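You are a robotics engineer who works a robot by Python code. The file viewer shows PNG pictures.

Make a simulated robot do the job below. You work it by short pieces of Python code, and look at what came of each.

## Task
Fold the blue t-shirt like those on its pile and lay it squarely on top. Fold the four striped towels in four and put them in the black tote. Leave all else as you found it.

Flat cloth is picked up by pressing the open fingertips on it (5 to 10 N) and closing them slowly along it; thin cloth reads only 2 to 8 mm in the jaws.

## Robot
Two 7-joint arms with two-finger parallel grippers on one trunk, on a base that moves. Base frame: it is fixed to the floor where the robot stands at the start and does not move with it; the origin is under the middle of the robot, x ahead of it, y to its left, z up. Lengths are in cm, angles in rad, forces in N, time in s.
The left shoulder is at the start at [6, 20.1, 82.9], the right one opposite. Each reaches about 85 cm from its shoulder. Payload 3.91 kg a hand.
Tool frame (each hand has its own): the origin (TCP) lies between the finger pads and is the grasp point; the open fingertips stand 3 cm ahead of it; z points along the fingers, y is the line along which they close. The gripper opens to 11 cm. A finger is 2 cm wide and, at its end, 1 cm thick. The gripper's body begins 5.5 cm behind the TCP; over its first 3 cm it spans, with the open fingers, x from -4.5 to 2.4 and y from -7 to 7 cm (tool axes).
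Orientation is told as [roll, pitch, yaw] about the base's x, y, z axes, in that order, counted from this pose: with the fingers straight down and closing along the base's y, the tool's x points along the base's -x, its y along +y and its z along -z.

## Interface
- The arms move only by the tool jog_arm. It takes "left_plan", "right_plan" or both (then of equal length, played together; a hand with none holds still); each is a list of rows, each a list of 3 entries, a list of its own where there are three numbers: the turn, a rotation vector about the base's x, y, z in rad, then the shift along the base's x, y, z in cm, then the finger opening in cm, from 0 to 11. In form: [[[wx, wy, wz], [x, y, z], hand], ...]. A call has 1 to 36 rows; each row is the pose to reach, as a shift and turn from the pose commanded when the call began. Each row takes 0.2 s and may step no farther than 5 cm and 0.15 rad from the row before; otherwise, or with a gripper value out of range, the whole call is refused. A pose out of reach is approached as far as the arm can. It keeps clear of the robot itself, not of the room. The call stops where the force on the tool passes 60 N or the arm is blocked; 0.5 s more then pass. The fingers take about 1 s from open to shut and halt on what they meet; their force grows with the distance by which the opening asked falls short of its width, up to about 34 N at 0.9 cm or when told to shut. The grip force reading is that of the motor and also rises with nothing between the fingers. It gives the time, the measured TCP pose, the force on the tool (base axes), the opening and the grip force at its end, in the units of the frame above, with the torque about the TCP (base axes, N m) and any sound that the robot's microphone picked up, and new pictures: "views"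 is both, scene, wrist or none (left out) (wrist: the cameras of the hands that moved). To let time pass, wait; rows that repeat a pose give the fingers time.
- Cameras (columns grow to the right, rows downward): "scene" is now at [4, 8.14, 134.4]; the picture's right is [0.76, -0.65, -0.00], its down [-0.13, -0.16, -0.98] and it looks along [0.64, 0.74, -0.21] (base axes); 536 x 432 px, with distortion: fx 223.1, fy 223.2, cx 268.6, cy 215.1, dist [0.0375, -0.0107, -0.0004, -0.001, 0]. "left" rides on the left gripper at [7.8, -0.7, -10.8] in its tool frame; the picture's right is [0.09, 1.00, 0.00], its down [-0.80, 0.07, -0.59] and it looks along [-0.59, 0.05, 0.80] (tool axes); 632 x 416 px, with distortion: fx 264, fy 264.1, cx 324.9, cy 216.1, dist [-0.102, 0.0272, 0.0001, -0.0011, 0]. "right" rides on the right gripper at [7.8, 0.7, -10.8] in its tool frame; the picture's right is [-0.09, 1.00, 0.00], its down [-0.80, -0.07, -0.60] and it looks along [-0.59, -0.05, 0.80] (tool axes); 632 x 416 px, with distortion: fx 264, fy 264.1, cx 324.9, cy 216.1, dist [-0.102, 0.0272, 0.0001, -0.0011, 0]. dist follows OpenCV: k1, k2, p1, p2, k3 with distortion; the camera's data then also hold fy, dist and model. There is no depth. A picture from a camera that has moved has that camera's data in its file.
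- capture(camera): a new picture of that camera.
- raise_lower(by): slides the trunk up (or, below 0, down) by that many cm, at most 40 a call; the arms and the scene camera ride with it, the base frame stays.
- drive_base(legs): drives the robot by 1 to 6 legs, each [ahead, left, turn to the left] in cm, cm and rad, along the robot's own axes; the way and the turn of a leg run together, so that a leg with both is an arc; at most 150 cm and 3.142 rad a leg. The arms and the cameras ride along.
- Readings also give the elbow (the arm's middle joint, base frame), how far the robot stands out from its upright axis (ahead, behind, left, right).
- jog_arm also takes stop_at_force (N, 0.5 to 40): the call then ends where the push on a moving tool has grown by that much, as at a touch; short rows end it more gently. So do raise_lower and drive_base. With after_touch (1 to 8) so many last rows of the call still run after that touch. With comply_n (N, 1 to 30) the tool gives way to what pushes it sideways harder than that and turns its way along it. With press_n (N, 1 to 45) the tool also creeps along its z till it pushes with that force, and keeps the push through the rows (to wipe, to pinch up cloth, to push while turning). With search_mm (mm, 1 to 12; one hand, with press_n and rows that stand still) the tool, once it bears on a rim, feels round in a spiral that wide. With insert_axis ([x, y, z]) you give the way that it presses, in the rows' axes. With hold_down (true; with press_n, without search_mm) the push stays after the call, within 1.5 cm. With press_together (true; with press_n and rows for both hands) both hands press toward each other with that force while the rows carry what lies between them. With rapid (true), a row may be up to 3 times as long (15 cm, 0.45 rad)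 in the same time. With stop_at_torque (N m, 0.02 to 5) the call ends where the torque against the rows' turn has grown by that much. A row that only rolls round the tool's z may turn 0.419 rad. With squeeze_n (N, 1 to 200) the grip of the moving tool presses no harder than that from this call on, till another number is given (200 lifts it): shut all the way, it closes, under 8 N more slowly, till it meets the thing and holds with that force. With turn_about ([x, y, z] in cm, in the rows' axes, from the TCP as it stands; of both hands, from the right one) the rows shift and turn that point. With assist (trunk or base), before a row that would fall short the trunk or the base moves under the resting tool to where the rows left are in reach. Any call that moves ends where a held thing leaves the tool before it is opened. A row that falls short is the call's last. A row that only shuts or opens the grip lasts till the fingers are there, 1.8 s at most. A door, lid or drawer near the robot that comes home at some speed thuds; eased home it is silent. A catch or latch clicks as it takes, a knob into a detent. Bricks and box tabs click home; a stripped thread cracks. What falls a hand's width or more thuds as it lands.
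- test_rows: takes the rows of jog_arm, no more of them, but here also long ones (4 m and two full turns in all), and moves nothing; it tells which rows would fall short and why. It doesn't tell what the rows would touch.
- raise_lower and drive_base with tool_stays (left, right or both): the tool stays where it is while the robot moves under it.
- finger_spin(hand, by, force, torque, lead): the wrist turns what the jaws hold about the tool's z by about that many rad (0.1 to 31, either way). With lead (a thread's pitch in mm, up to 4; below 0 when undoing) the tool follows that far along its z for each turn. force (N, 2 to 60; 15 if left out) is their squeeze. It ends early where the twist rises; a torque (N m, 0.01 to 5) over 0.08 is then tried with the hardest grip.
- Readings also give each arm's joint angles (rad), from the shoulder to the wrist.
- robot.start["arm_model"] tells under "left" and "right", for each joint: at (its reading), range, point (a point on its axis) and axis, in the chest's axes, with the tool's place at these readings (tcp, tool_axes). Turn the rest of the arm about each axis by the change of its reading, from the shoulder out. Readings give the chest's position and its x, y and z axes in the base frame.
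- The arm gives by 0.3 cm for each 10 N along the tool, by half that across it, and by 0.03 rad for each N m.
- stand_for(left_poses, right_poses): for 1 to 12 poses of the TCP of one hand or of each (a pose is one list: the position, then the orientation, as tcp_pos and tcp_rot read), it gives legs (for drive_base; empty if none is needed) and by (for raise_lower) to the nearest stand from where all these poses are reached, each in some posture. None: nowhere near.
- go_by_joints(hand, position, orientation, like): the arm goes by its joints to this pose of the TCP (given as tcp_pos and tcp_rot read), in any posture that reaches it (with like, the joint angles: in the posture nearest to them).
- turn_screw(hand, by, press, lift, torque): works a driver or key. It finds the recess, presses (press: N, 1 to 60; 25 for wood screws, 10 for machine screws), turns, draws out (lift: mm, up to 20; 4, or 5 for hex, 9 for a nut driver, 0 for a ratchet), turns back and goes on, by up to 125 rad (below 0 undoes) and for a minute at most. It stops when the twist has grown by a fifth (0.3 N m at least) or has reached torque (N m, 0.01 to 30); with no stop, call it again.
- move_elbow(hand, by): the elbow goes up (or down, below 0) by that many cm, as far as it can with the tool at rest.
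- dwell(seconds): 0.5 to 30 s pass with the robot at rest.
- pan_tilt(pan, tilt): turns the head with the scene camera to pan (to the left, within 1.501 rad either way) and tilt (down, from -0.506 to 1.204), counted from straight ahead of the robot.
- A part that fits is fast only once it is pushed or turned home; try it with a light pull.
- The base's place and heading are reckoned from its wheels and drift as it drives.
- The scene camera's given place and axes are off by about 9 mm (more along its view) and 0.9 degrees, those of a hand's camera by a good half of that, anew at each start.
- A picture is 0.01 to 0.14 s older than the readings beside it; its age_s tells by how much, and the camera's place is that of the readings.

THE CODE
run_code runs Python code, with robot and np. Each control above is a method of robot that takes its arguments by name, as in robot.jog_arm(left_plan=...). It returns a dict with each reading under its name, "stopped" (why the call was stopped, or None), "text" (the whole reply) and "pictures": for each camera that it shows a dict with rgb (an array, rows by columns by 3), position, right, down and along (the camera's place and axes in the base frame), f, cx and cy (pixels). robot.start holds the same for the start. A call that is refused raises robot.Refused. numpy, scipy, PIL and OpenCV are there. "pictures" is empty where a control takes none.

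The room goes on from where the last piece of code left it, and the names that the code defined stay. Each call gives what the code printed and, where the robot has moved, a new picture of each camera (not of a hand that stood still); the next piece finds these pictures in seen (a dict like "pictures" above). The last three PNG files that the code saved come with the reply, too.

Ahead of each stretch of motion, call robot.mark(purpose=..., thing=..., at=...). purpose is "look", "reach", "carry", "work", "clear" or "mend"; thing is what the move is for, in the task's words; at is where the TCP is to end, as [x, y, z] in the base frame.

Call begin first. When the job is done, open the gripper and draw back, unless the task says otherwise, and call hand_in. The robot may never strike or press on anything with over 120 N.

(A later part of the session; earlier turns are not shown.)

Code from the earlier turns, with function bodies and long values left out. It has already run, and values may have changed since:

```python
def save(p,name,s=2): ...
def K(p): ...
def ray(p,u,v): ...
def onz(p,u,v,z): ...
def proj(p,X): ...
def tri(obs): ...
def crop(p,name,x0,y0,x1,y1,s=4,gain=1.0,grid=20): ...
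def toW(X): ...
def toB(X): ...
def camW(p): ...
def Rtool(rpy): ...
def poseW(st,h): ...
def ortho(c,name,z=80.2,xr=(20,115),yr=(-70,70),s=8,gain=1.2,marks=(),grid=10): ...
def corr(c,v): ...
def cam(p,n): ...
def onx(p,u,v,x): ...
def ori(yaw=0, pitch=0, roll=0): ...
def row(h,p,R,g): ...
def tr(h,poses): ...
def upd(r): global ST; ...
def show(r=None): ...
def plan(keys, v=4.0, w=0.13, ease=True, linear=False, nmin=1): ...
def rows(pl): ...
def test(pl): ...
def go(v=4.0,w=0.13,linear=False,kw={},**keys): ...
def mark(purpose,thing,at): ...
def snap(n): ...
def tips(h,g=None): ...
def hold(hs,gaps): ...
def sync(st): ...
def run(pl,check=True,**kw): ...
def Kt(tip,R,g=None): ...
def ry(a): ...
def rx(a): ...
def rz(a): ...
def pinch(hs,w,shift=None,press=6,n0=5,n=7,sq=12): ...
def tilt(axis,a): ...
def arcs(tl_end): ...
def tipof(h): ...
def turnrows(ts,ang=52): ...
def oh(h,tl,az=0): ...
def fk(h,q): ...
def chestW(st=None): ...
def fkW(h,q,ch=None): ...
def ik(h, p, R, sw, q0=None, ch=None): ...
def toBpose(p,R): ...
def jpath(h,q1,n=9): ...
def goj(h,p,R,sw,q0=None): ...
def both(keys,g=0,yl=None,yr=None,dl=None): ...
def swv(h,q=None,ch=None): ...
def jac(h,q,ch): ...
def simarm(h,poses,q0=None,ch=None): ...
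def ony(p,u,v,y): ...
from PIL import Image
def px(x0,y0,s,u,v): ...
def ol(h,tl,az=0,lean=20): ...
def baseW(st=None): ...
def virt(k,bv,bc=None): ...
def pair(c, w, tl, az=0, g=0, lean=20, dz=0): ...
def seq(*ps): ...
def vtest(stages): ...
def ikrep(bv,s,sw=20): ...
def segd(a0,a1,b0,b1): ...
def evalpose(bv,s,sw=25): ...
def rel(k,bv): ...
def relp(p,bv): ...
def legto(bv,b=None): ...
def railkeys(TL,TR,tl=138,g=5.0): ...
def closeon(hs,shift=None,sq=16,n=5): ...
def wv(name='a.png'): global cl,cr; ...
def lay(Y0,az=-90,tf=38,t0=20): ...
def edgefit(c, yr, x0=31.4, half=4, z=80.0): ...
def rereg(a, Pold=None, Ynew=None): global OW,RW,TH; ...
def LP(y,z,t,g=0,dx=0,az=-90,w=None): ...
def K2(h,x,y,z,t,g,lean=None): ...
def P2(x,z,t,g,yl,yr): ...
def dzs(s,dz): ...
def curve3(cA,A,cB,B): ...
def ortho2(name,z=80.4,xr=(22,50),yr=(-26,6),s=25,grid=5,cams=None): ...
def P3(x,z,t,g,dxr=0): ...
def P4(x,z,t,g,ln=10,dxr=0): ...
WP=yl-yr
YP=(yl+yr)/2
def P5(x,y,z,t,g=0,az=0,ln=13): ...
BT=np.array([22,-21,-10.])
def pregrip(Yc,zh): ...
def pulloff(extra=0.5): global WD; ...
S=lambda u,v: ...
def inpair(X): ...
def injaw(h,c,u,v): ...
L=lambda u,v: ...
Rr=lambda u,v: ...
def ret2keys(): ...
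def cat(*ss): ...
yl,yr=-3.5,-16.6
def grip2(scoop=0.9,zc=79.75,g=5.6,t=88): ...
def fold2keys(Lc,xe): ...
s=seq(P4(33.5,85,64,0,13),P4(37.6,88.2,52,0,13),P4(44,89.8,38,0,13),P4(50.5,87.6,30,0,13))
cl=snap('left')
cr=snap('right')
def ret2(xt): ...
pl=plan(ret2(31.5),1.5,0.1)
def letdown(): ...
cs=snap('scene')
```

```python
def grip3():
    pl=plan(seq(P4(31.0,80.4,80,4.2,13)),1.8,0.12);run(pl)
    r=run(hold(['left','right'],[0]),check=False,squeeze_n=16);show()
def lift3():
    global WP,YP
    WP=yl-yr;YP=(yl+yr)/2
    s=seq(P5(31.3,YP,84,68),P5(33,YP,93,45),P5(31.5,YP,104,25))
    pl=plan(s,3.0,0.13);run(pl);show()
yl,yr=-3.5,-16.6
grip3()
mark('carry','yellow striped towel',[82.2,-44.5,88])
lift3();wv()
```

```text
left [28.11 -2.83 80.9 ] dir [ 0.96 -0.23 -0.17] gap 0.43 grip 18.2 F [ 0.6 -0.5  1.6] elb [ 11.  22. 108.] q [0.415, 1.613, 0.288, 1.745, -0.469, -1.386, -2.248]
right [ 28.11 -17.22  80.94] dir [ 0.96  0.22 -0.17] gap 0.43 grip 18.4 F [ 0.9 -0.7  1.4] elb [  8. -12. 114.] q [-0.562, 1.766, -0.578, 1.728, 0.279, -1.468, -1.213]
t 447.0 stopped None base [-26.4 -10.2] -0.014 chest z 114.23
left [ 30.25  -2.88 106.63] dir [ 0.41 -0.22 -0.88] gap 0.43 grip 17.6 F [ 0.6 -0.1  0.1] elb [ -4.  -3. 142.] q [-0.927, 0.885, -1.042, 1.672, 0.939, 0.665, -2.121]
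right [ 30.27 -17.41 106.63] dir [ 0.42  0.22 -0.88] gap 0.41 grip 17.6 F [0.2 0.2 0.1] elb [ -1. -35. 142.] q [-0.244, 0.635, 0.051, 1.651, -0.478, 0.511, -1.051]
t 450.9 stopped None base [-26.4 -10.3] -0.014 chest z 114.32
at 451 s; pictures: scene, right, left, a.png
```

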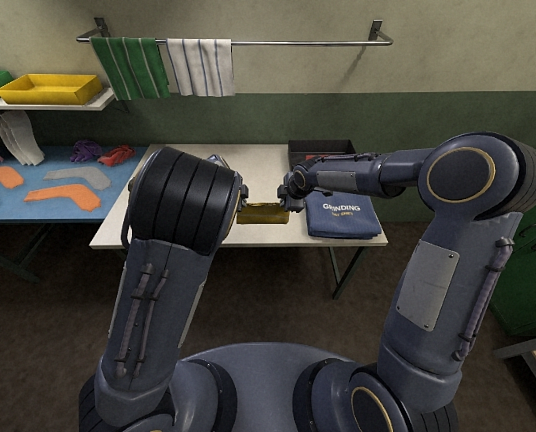

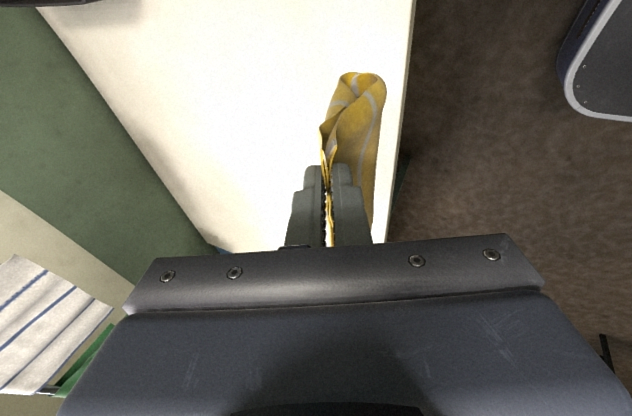

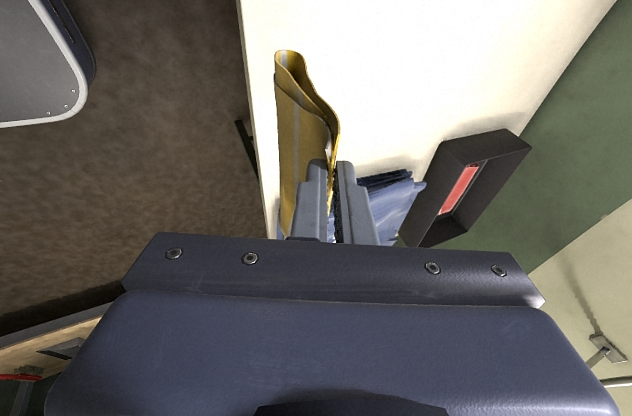

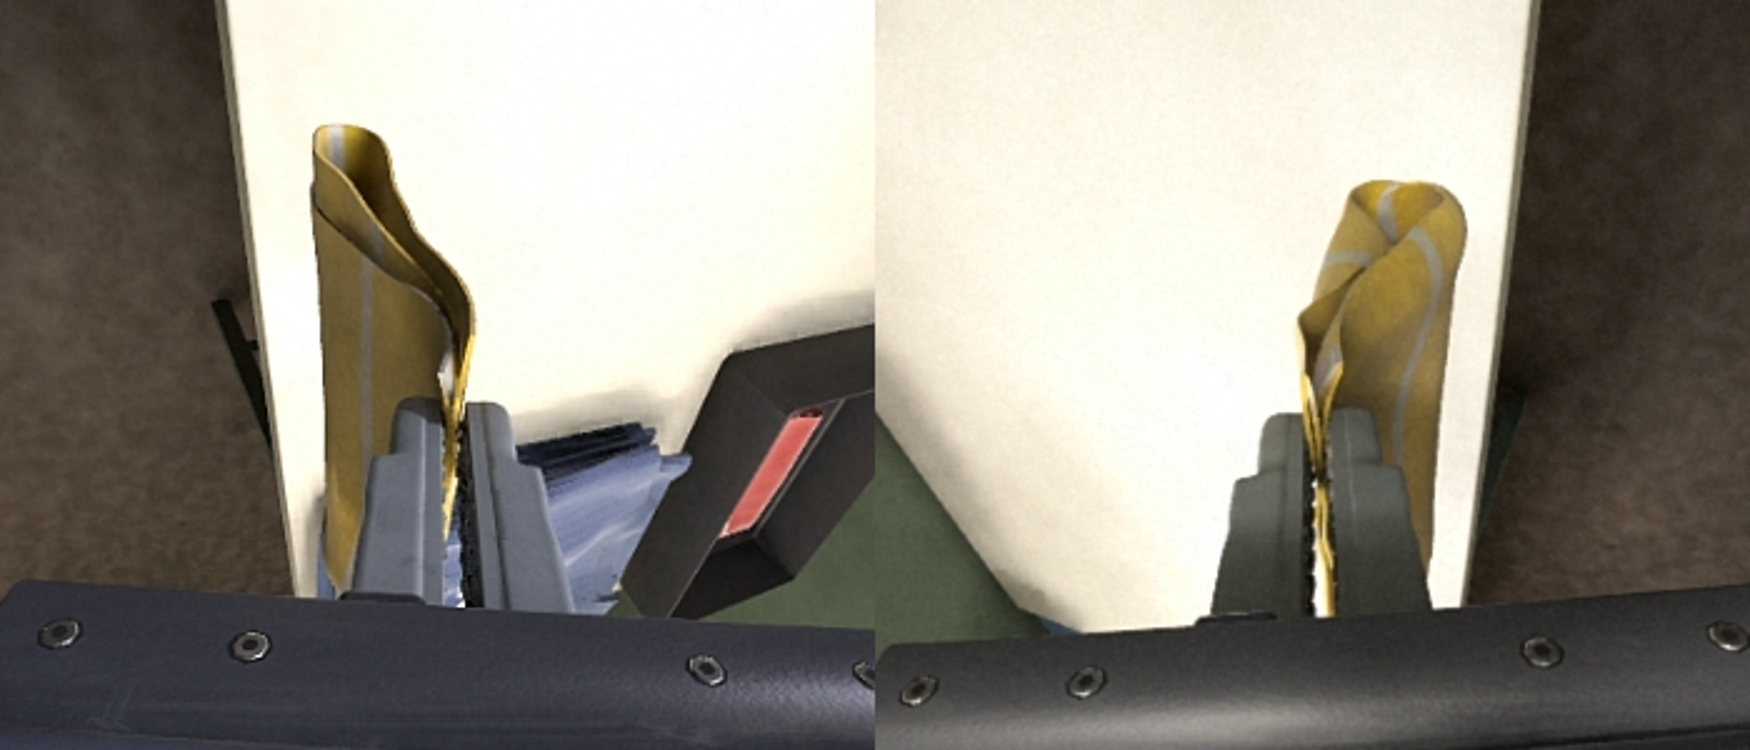

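```python
r=upd(robot.drive_base(legs=[legto(BT)]));show()
cs=snap('scene');cl=snap('left');cr=snap('right')
ortho2('o.png',z=89.2,xr=(65,105),yr=(-66,-18),s=13,cams=(cs,cl,cr))
ortho2('p.png',z=81.5,xr=(70,100),yr=(-62,-24),s=16,cams=(cs,cl,cr))
```

```text
left [ 77.23 -21.85 106.62] dir [ 0.37 -0.28 -0.89] gap 0.43 grip 17.9 F [ 0.3 -0.3 -0.1] elb [ 43. -16. 142.] q [-0.925, 0.885, -1.042, 1.67, 0.939, 0.667, -2.119]
right [ 75.07 -36.23 106.62] dir [ 0.44  0.16 -0.88] gap 0.41 grip 17.0 F [0.3 0.3 0.1] elb [ 41. -49. 142.] q [-0.244, 0.635, 0.051, 1.649, -0.478, 0.513, -1.052]
t 454.4 stopped None base [ 20.  -20.3] -0.166 chest z 114.31
at 455 s; pictures: scene, right, left, o.png, p.png
```

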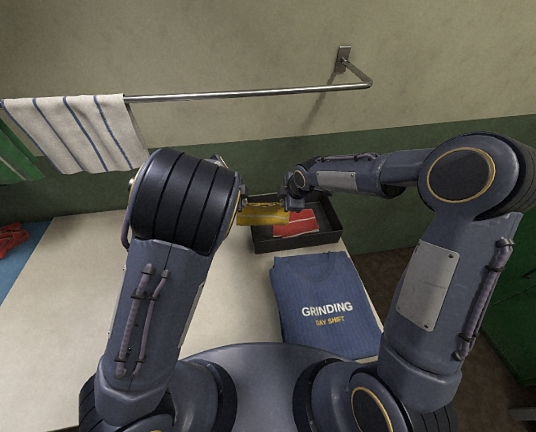

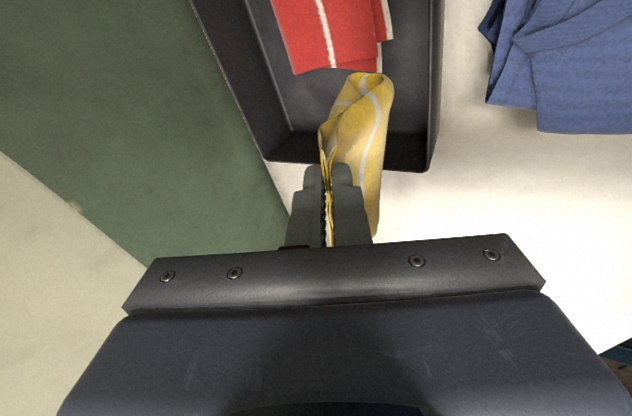

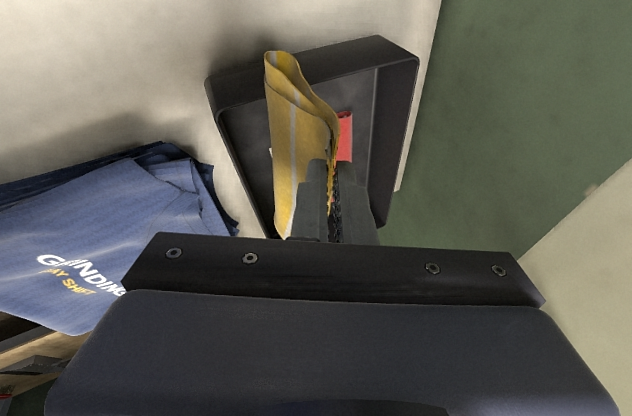

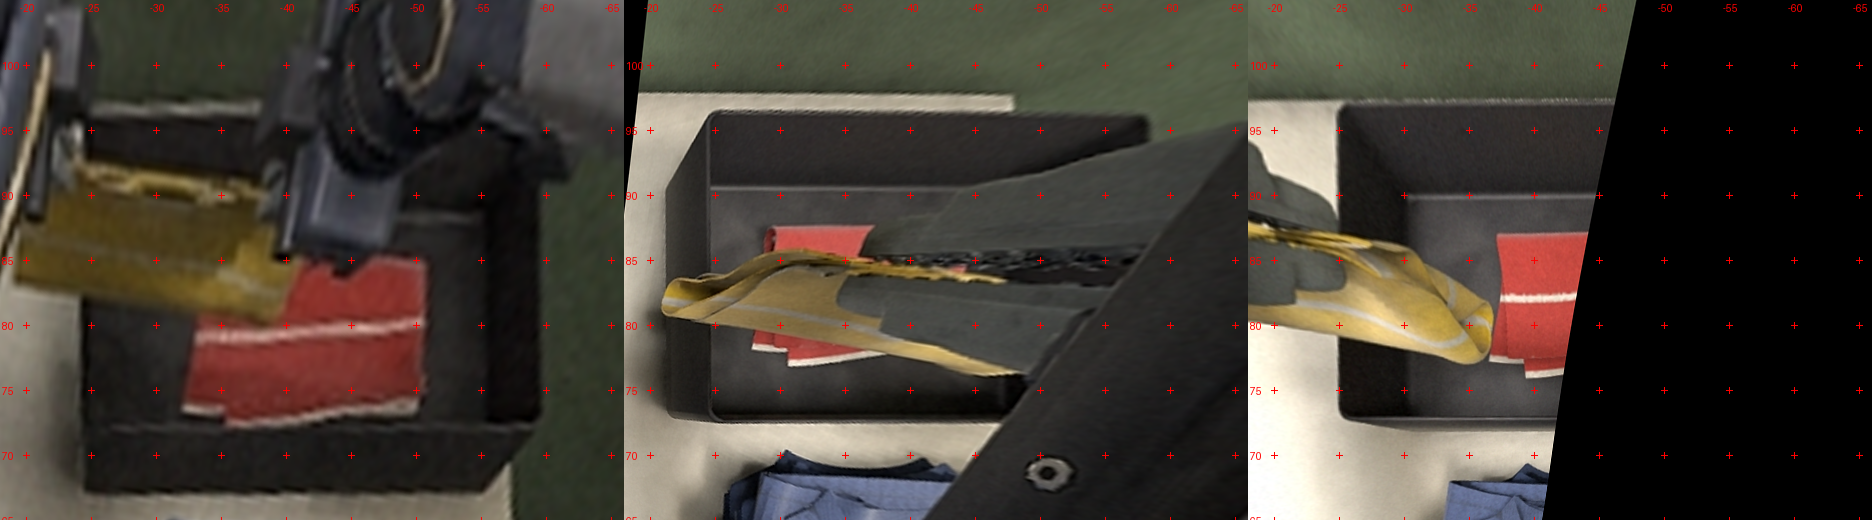

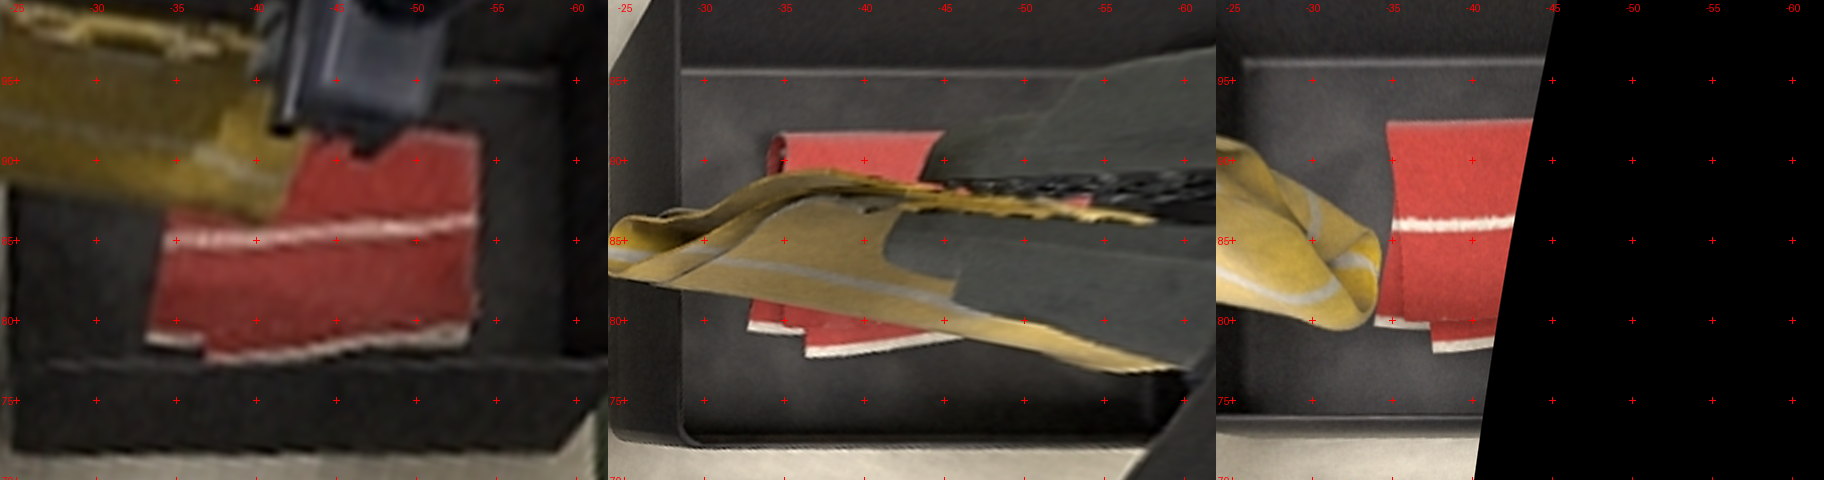

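```python
YT=-44.6
def totekeys(dz,dx=0):
    return seq(P5(83,-41.5,103,30),P5(91.2+dx,YT,94.6+dz,36),P5(89.8+dx,YT,90.3+dz,32),P5(86+dx,YT,86.5+dz,23),P5(82.4+dx,YT,83.9+dz,15))
pl=plan(totekeys(1.4),2.6,0.12);print(len(pl['left']),test(pl));run(pl);show();wv()
```

```text
17 every row is in reach
left [ 81.62 -37.35  88.13] dir [ 0.25 -0.22 -0.94] gap 0.43 grip 17.5 F [ 0.4 -0.4 -0.2] elb [ 50. -27. 124.] q [-0.764, 1.531, -0.929, 1.04, 1.014, 0.74, -1.539]
right [ 81.64 -51.76  88.09] dir [ 0.25  0.22 -0.94] gap 0.41 grip 17.5 F [0.2 0.1 0.1] elb [ 50. -58. 125.] q [0.264, 1.148, 0.251, 1.077, -0.4, 0.737, -1.721]
t 462.3 stopped None base [ 20.  -20.3] -0.166 chest z 114.32
at 462 s; pictures: scene, right, left, a.png
```

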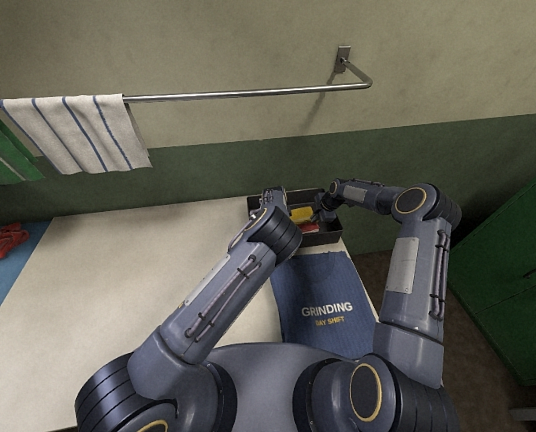

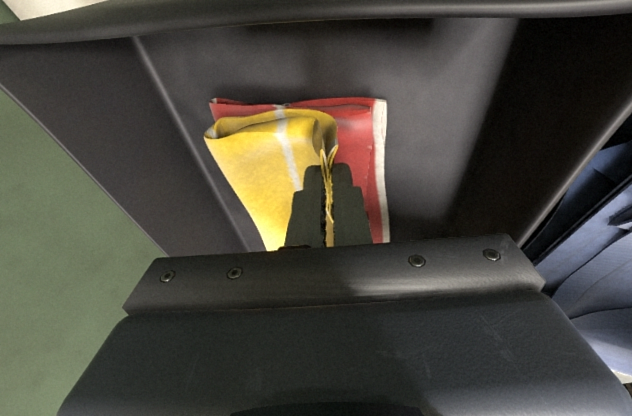

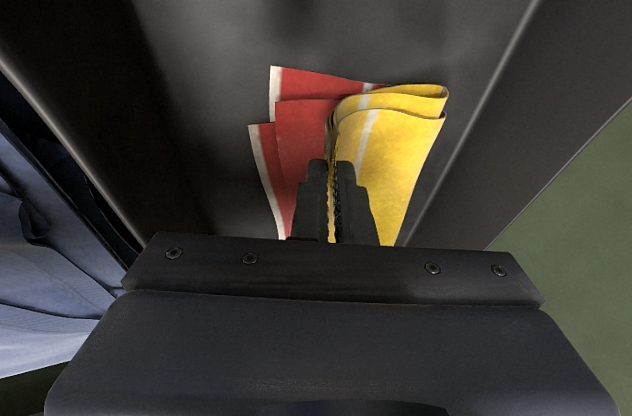

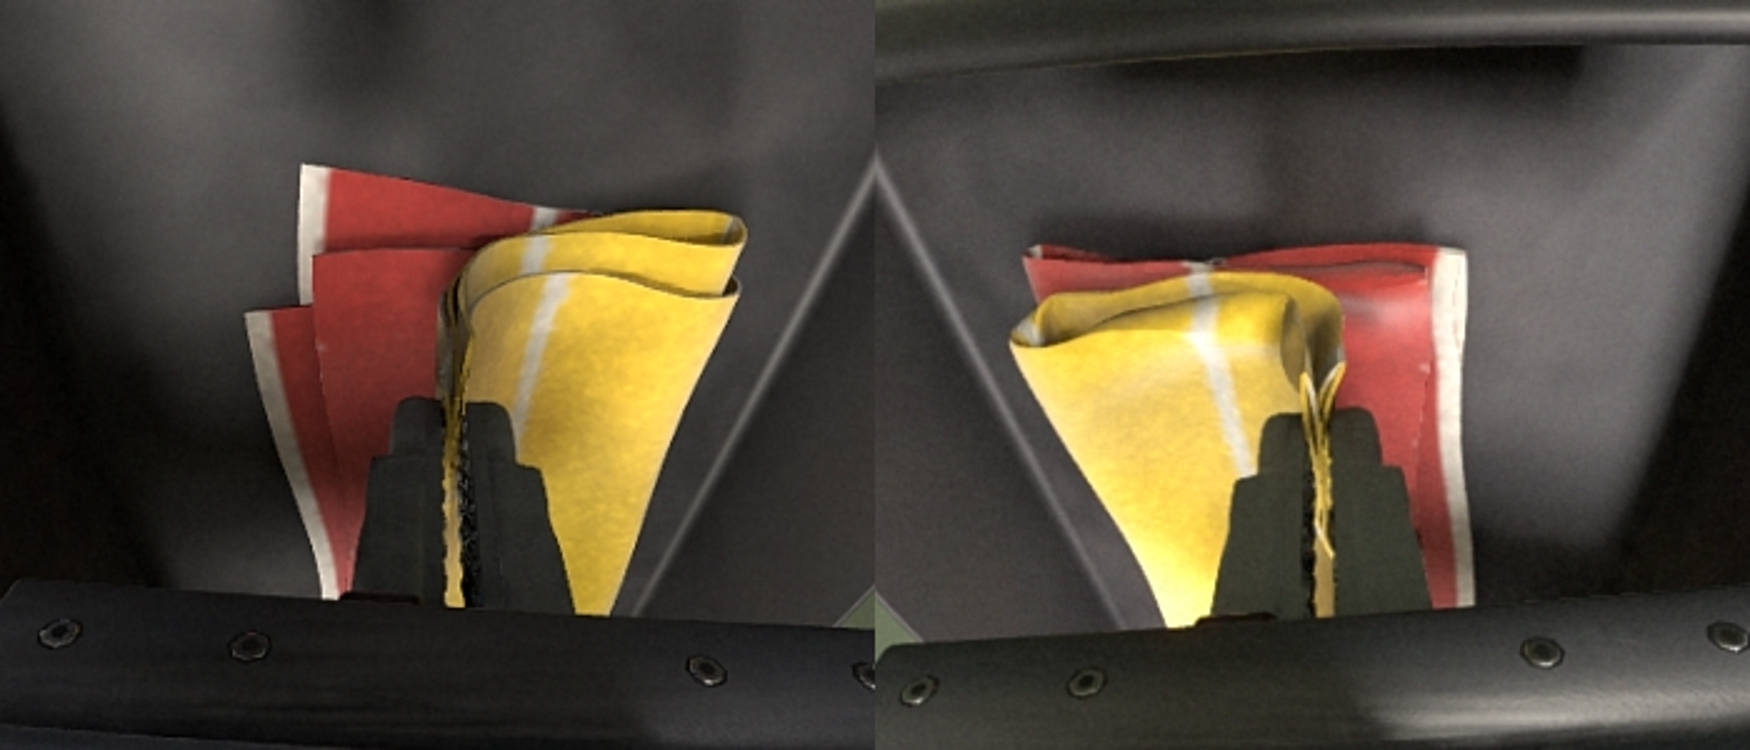

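```python
def toterelease(x,z):
    pl=plan(seq(P5(x,YT,z,15)),1.5,0.1);run(pl)
    r=run(hold(['left','right'],[3.0]),check=False,squeeze_n=200)
    pl=plan(seq(P5(x-0.8,YT,z+2.5,16,5),P5(x-1.6,YT,z+7,22,5),P5(78,-40,100,35,5)),2.6,0.12);run(pl)
mark('clear','yellow striped towel',[76.3,-40,102.4])
toterelease(81.5,85.2);show();wv()
cs=snap('scene');ortho2('o.png',z=82.5,xr=(70,100),yr=(-62,-24),s=16,cams=(cs,cl,cr))
```

```text
left [ 76.29 -32.75 102.37] dir [ 0.56 -0.23 -0.8 ] gap 5.02 grip 0.1 F [ 0.6 -0.6 -0.2] elb [ 40. -24. 138.] q [-1.089, 1.115, -0.944, 1.649, 1.089, 0.328, -1.859]
right [ 76.31 -47.15 102.4 ] dir [ 0.56  0.23 -0.79] gap 5.02 grip 0.1 F [0.5 0.1 0.1] elb [ 40. -58. 138.] q [0.232, 0.663, 0.276, 1.689, -0.419, 0.279, -1.588]
t 466.2 stopped None base [ 20.  -20.3] -0.166 chest z 114.28
at 466 s; pictures: scene, right, left, a.png, o.png
```

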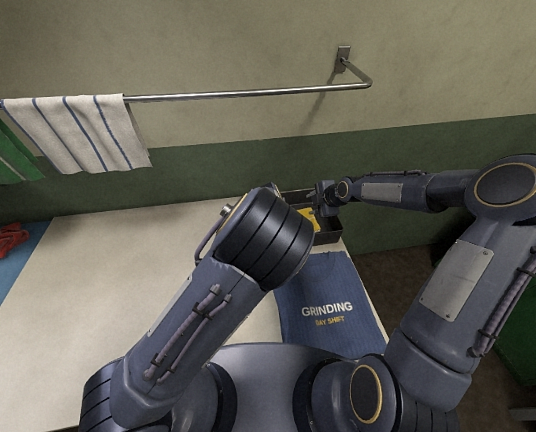

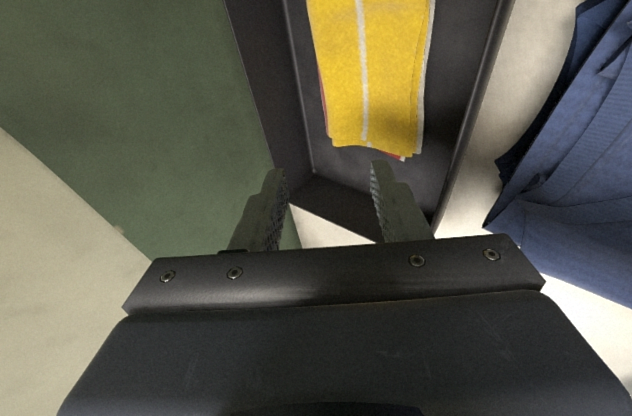

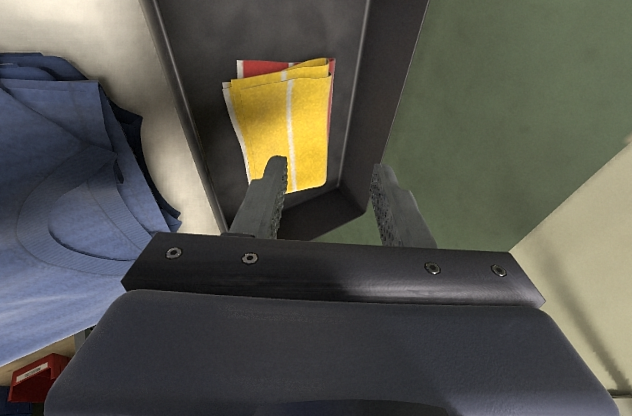

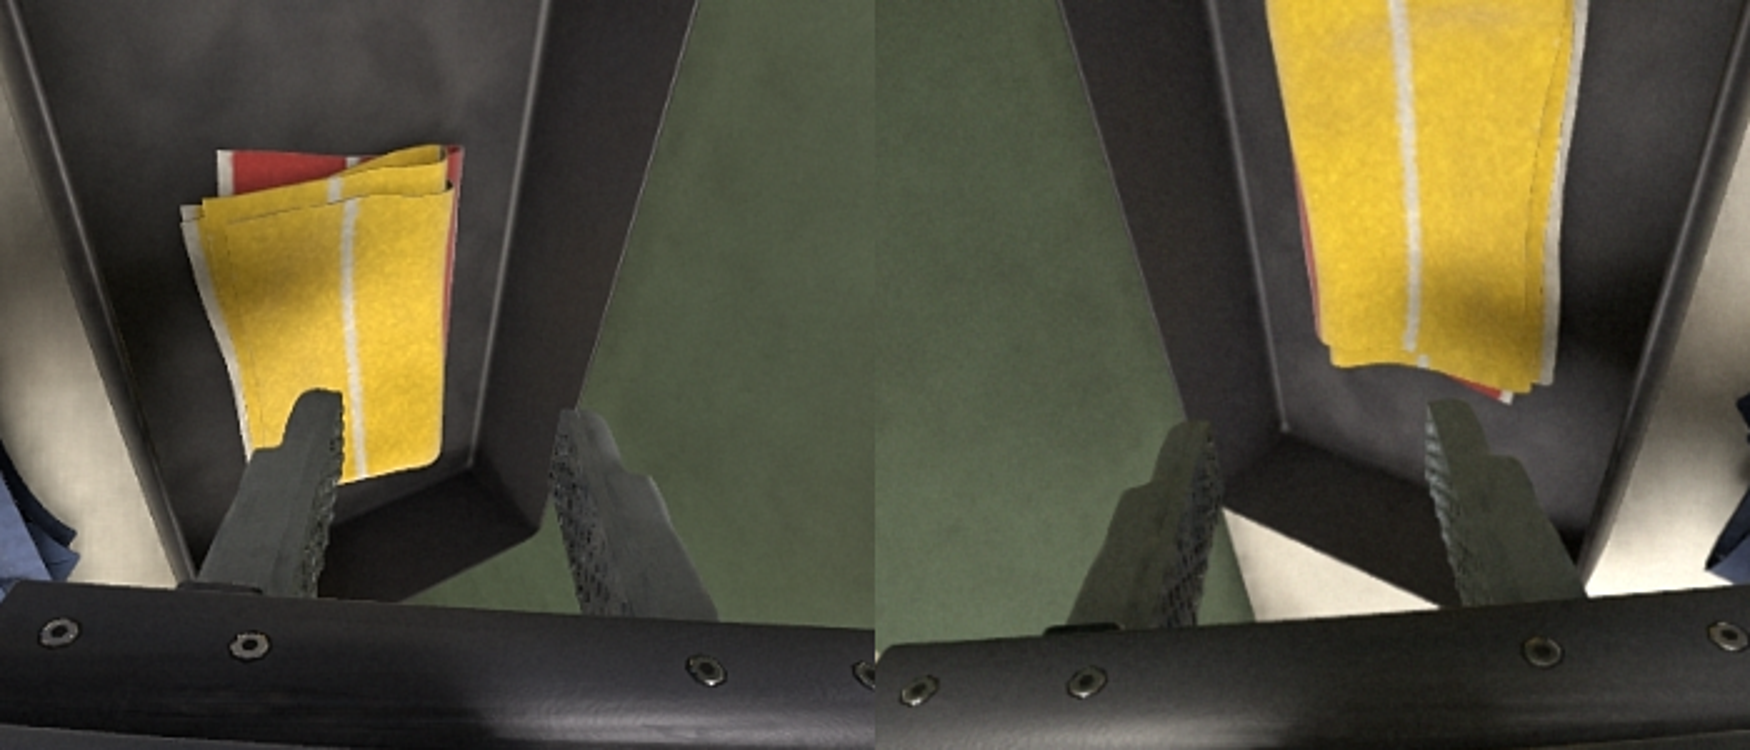

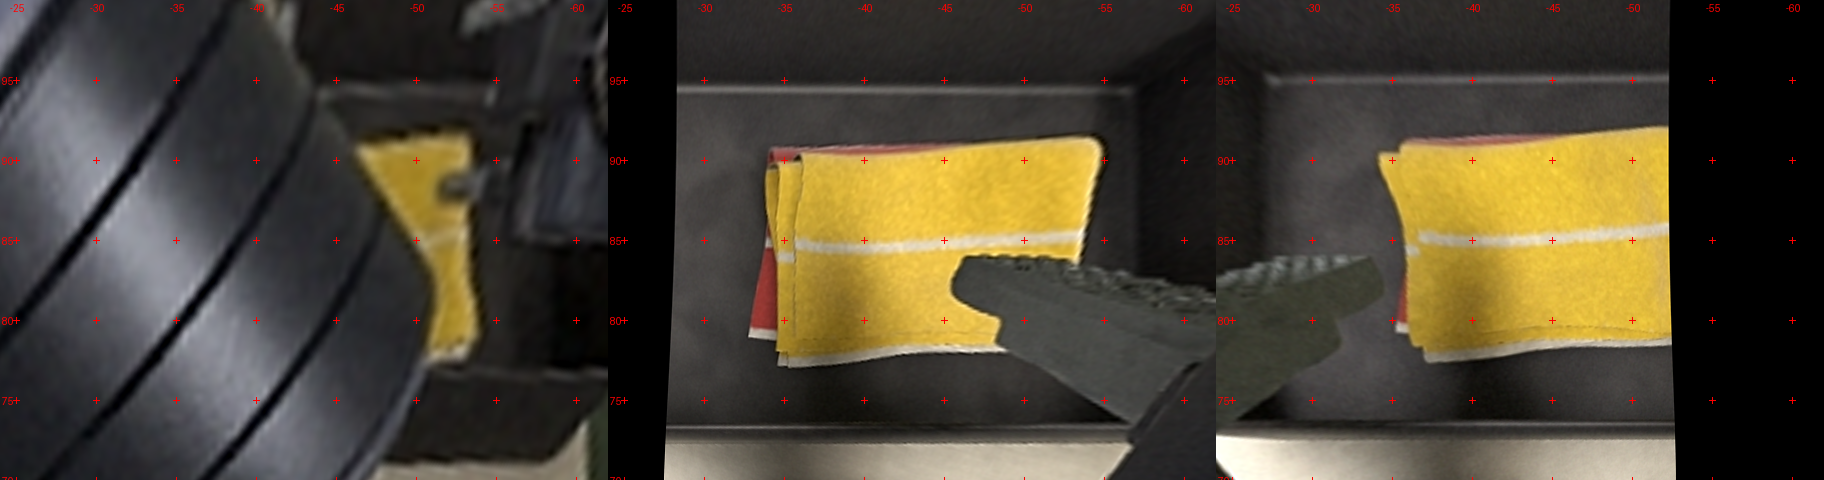

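```python
mark('reach','white striped towel',[82.5,14,116.8])
BR=np.array([6.5,14,0.])
r=upd(robot.drive_base(legs=[legto(BR)]));show()
cs=snap('scene');e=edgefit(cs,(-25,55));print(e)
rereg([e[0][0],e[0][1]+0.06]);cs=snap('scene')
ortho(cs,'o.png',z=80,xr=(25,110),yr=(-70,70),s=8)
crop(cs,'a.png',110,50,330,160,6)
pl=plan(pregrip(14,117),4,0.14);print(len(pl['left']),test(pl))
```

```text
left [ 63.7   11.26 102.41] dir [ 0.59 -0.13 -0.8 ] gap 5.02 grip 0.0 F [ 0.5 -0.2  0. ] elb [ 26.  14. 138.] q [-1.091, 1.115, -0.946, 1.649, 1.087, 0.33, -1.855]
right [ 66.28  -2.96 102.44] dir [ 0.51  0.32 -0.79] gap 5.02 grip 0.1 F [0.3 0.4 0.2] elb [ 33. -20. 138.] q [0.236, 0.663, 0.278, 1.689, -0.419, 0.283, -1.592]
t 468.8 stopped None base [ 6.3 13.4] 0.007 chest z 114.28
(array([6.00000e-04, 3.16307e+01]), 50, 0.04)
base now [ 6.  13.4  0.5]
13 every row is in reach
at 469 s; pictures: scene, right, left, o.png, a.png
```

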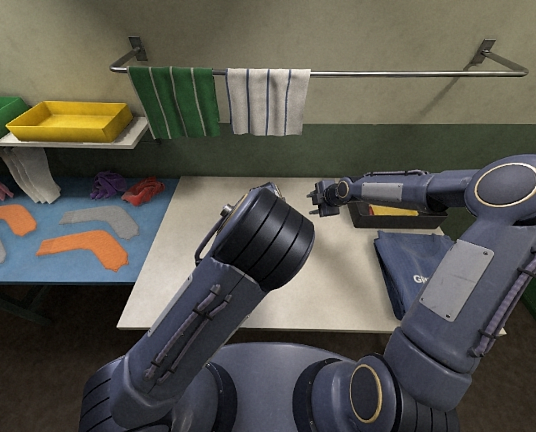

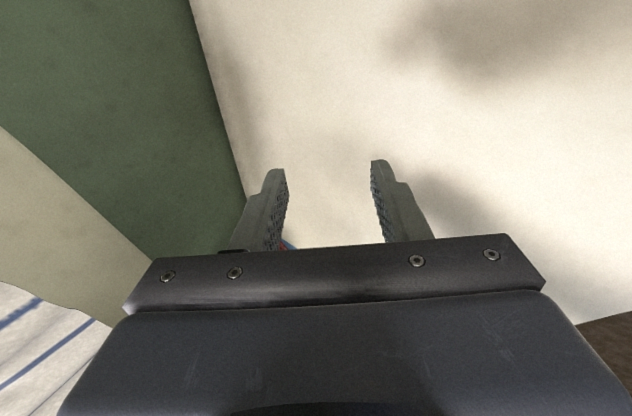

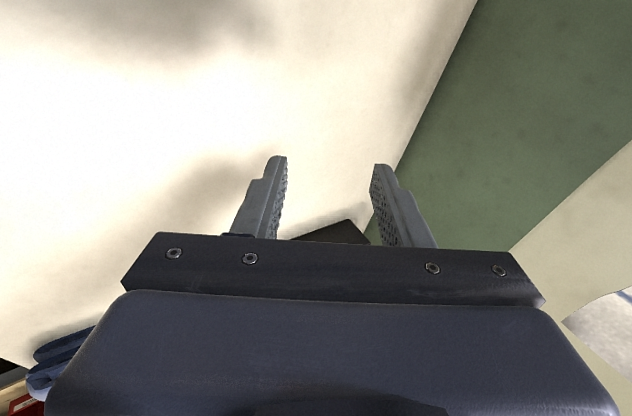

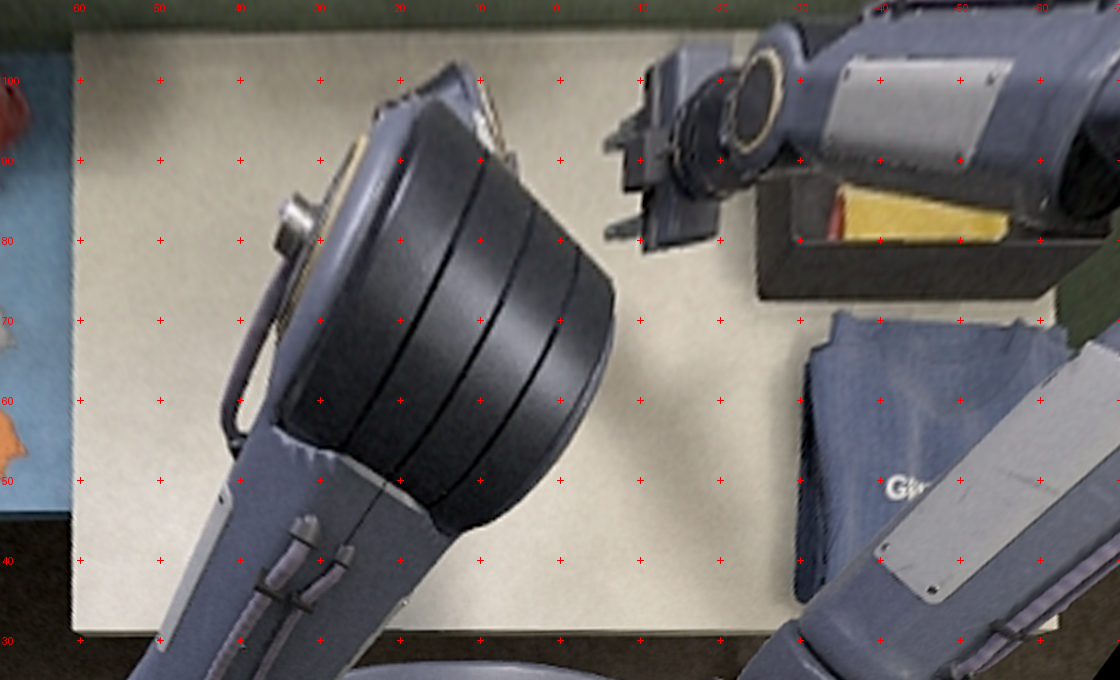

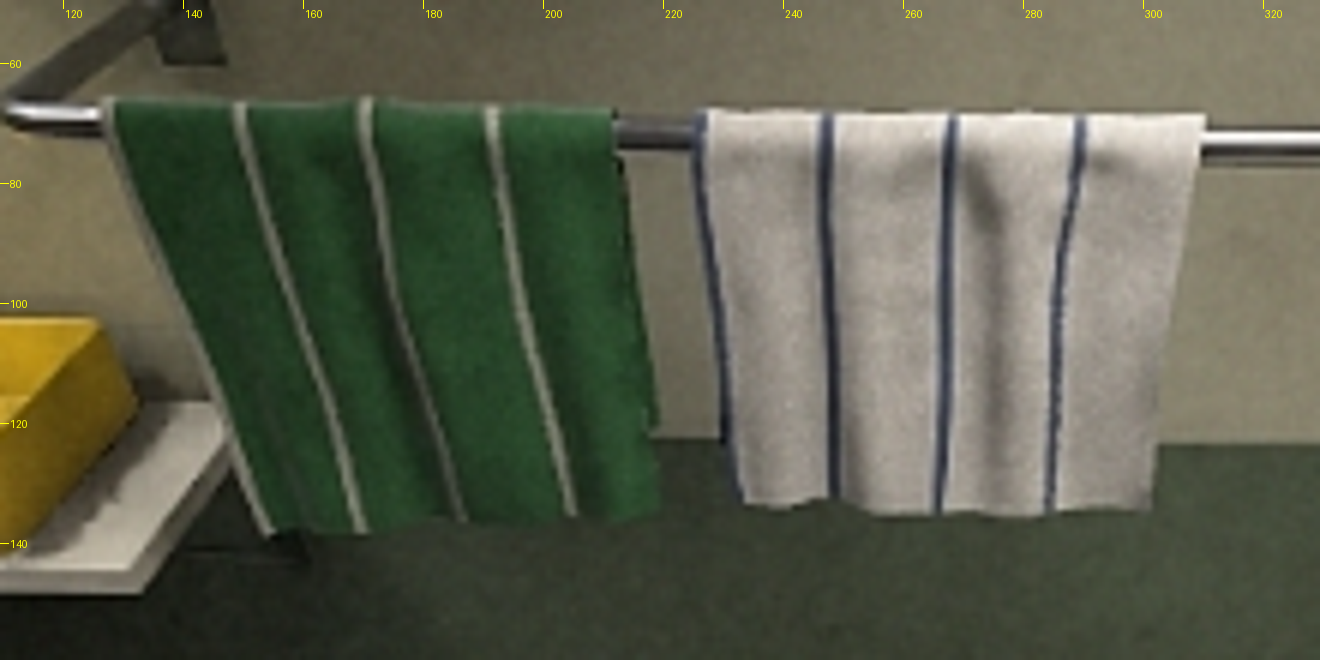

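```python
print(onx(cs,*px(110,50,6,742,504),84.5),onx(cs,*px(110,50,6,1150,510),84.5))
pl=plan(pregrip(13.6,117),4,0.14);run(pl);show()
cs=snap('scene');wv('b.png');crop(cs,'a.png',215,55,325,155,8)
```

```text
[ 84.5         25.91117926 117.05530182] [ 84.5          2.09224382 117.05000777]
left [ 72.62  24.33 111.8 ] dir [ 0.8  -0.21  0.56] gap 5.02 grip 0.0 F [ 0.5 -0.7  0.1] elb [ 43.  35. 128.] q [-0.112, 1.162, -0.141, 1.553, -0.3, -1.677, -1.817]
right [ 72.63   2.86 111.82] dir [0.8  0.21 0.56] gap 5.02 grip 0.1 F [ 0.9 -0.8  0.7] elb [ 43.  -5. 129.] q [-0.183, 1.169, -0.265, 1.571, -0.199, -1.716, -1.738]
t 472.6 stopped None base [ 6.  13.3] 0.008 chest z 114.21
at 473 s; pictures: scene, right, left, b.png, a.png
```

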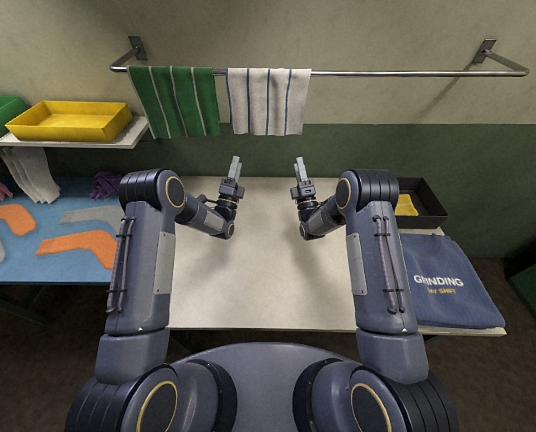

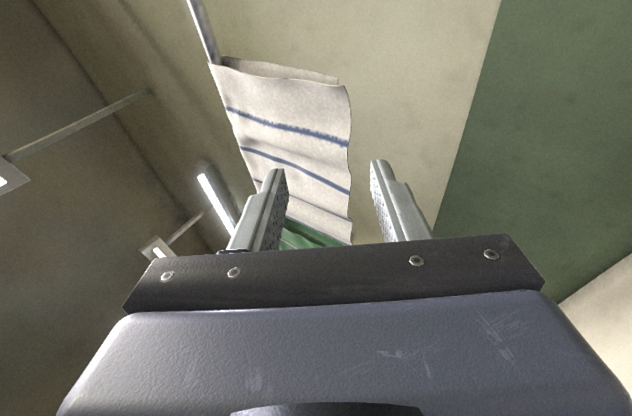

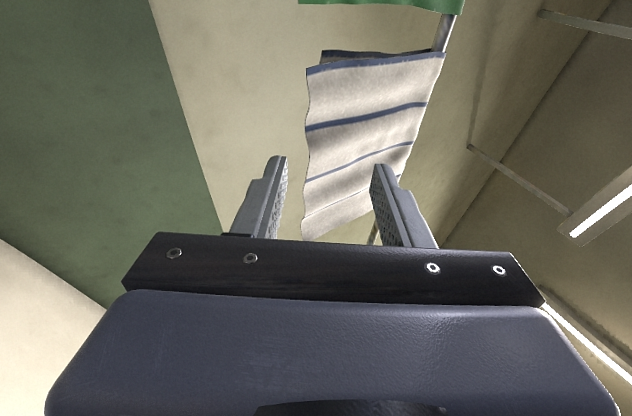

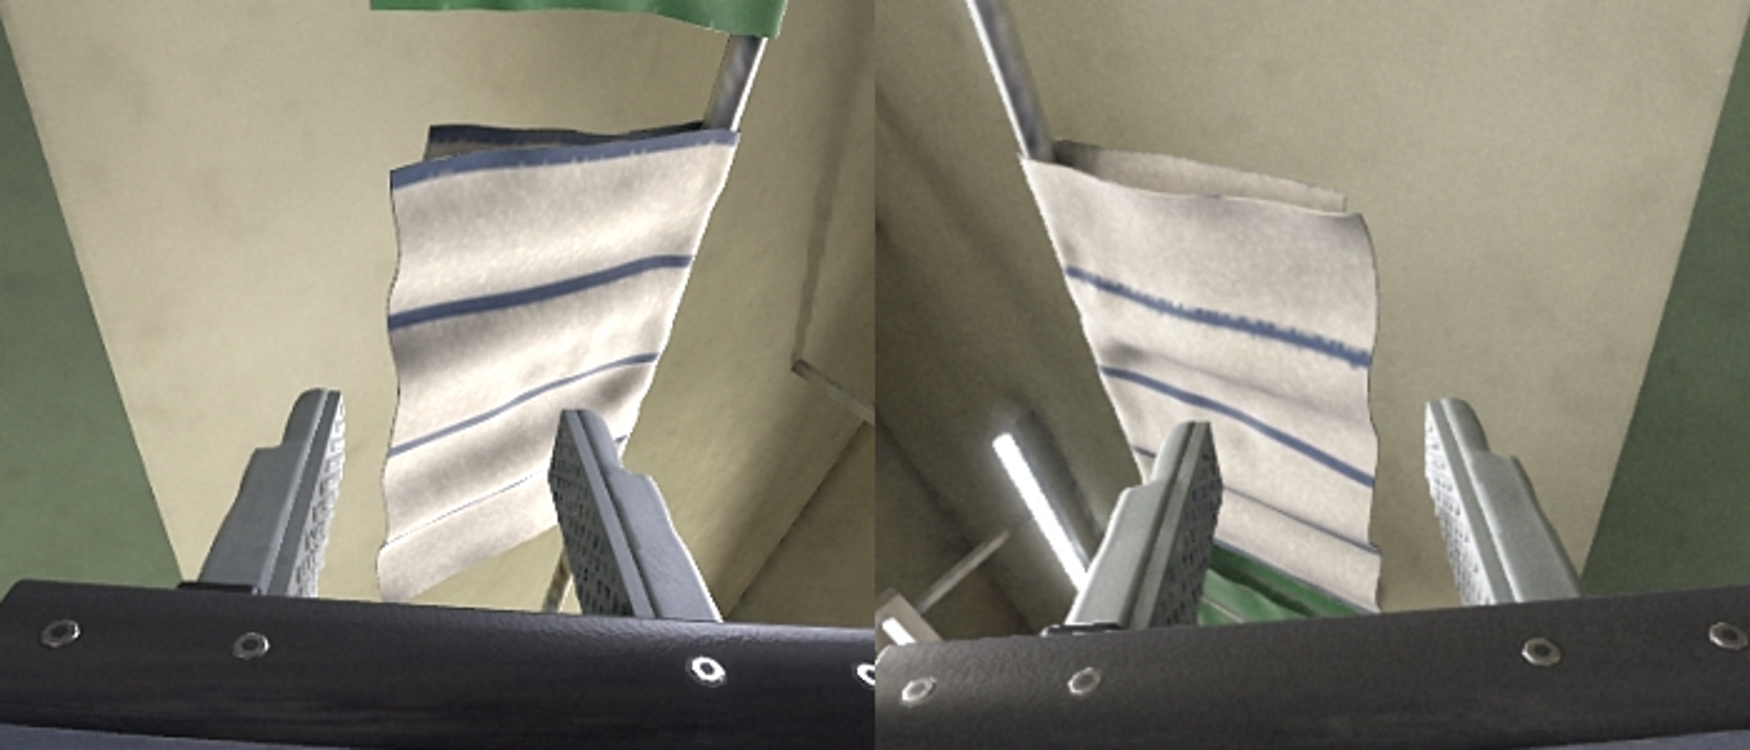

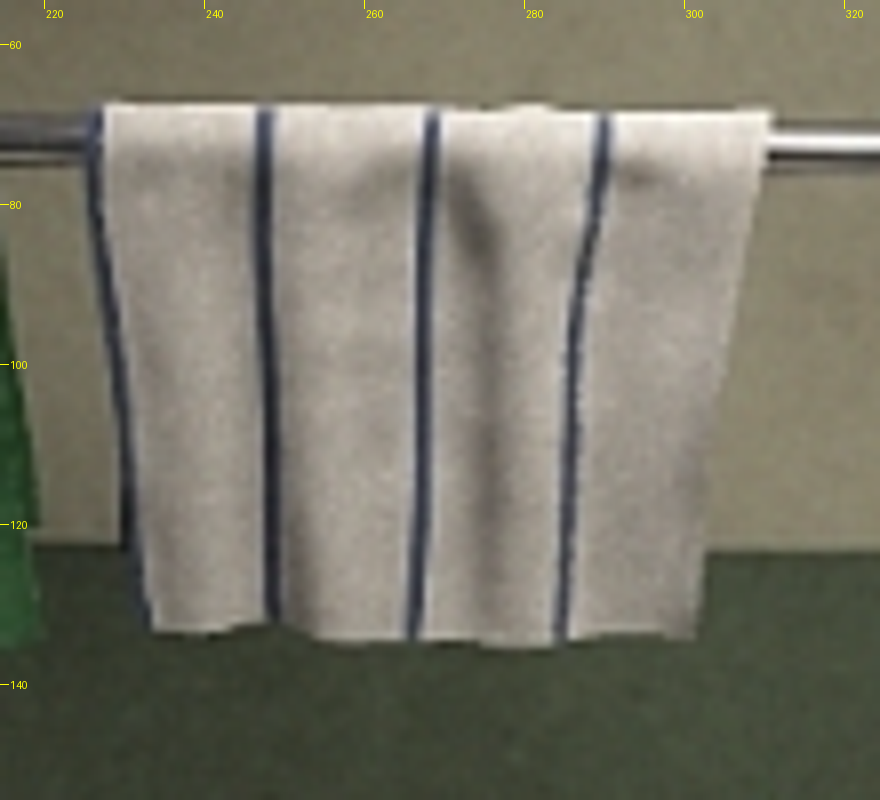

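```python
L=lambda u,v:(cl,*px(150,0,2.5,u,v));Rr=lambda u,v:(cr,*px(150,0,2.5,u-875,v));S=lambda u,v:(cs,*px(215,55,8,u,v))
for n,o in dict(hemL=[S(142,631),L(391,170)],s1=[S(273,624),L(388,323),Rr(1380,551)],s2=[S(413,641),L(390,453),Rr(1373,482)],s3=[S(561,644),L(384,545),Rr(1370,360)],hemR=[S(696,640),Rr(1362,213)]).items():
    X,e=tri(o);print(n,X.round(1),np.round(e,2),tri(o[1:])[0].round(1) if len(o)>2 else '')
print([onx(*Rr(1344,193),x).round(1) for x in(85,86,87)],[onx(*L(430,126),x).round(1) for x in(85,86,87)])
```

```text
hemL [ 84.1  26.2 117.2] [0.02 0.02] 
s1 [ 84.8  20.2 117.7] [0.49 0.02 0.48] [ 85.1  20.  118. ]
s2 [ 83.9  14.2 117.5] [0.39 0.09 0.38] [ 84.2  14.1 117.7]
s3 [ 84.    7.8 117.4] [0.41 0.16 0.4 ] [ 84.3   7.6 117.7]
hemR [ 83.8   2.  117.5] [0.25 0.25] 
[array([ 85. ,   1.7, 119. ]), array([ 86. ,   2.1, 119.7]), array([ 87. ,   2.5, 120.3])] [array([ 85. ,  27. , 119.2]), array([ 86. ,  26.7, 119.9]), array([ 87. ,  26.3, 120.5])]
at 473 s; pictures: none, as the robot has not moved
```

```python
r=go(**railkeys([84.5,24.1,119.35],[84.3,4.1,119.4],g=4.5),v=3.0)
cl0=snap('left');cr0=snap('right')
r=run(hold(['left','right'],[0]),check=False,squeeze_n=16);show();wv()
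Image.fromarray(np.hstack([cl0['rgb'][:300,150:500],cr0['rgb'][:300,150:500]])).resize((1750,750),Image.BICUBIC).save('b.png')
```

```text
left [ 82.55  24.72 117.11] dir [ 0.65 -0.2   0.73] gap 0.2 grip 16.8 F [ 0.4 -0.8  0. ] elb [ 45.  34. 122.] q [-0.086, 1.365, -0.155, 0.911, -0.325, -1.489, -1.712]
right [ 82.36   3.52 117.16] dir [0.65 0.2  0.73] gap 0.2 grip 17.2 F [ 0.9 -0.9  0.6] elb [ 45.  -4. 122.] q [-0.138, 1.361, -0.274, 0.944, -0.208, -1.525, -1.682]
t 478.1 stopped None base [ 6.  13.3] 0.008 chest z 114.21
at 478 s; pictures: scene, right, left, a.png, b.png
```

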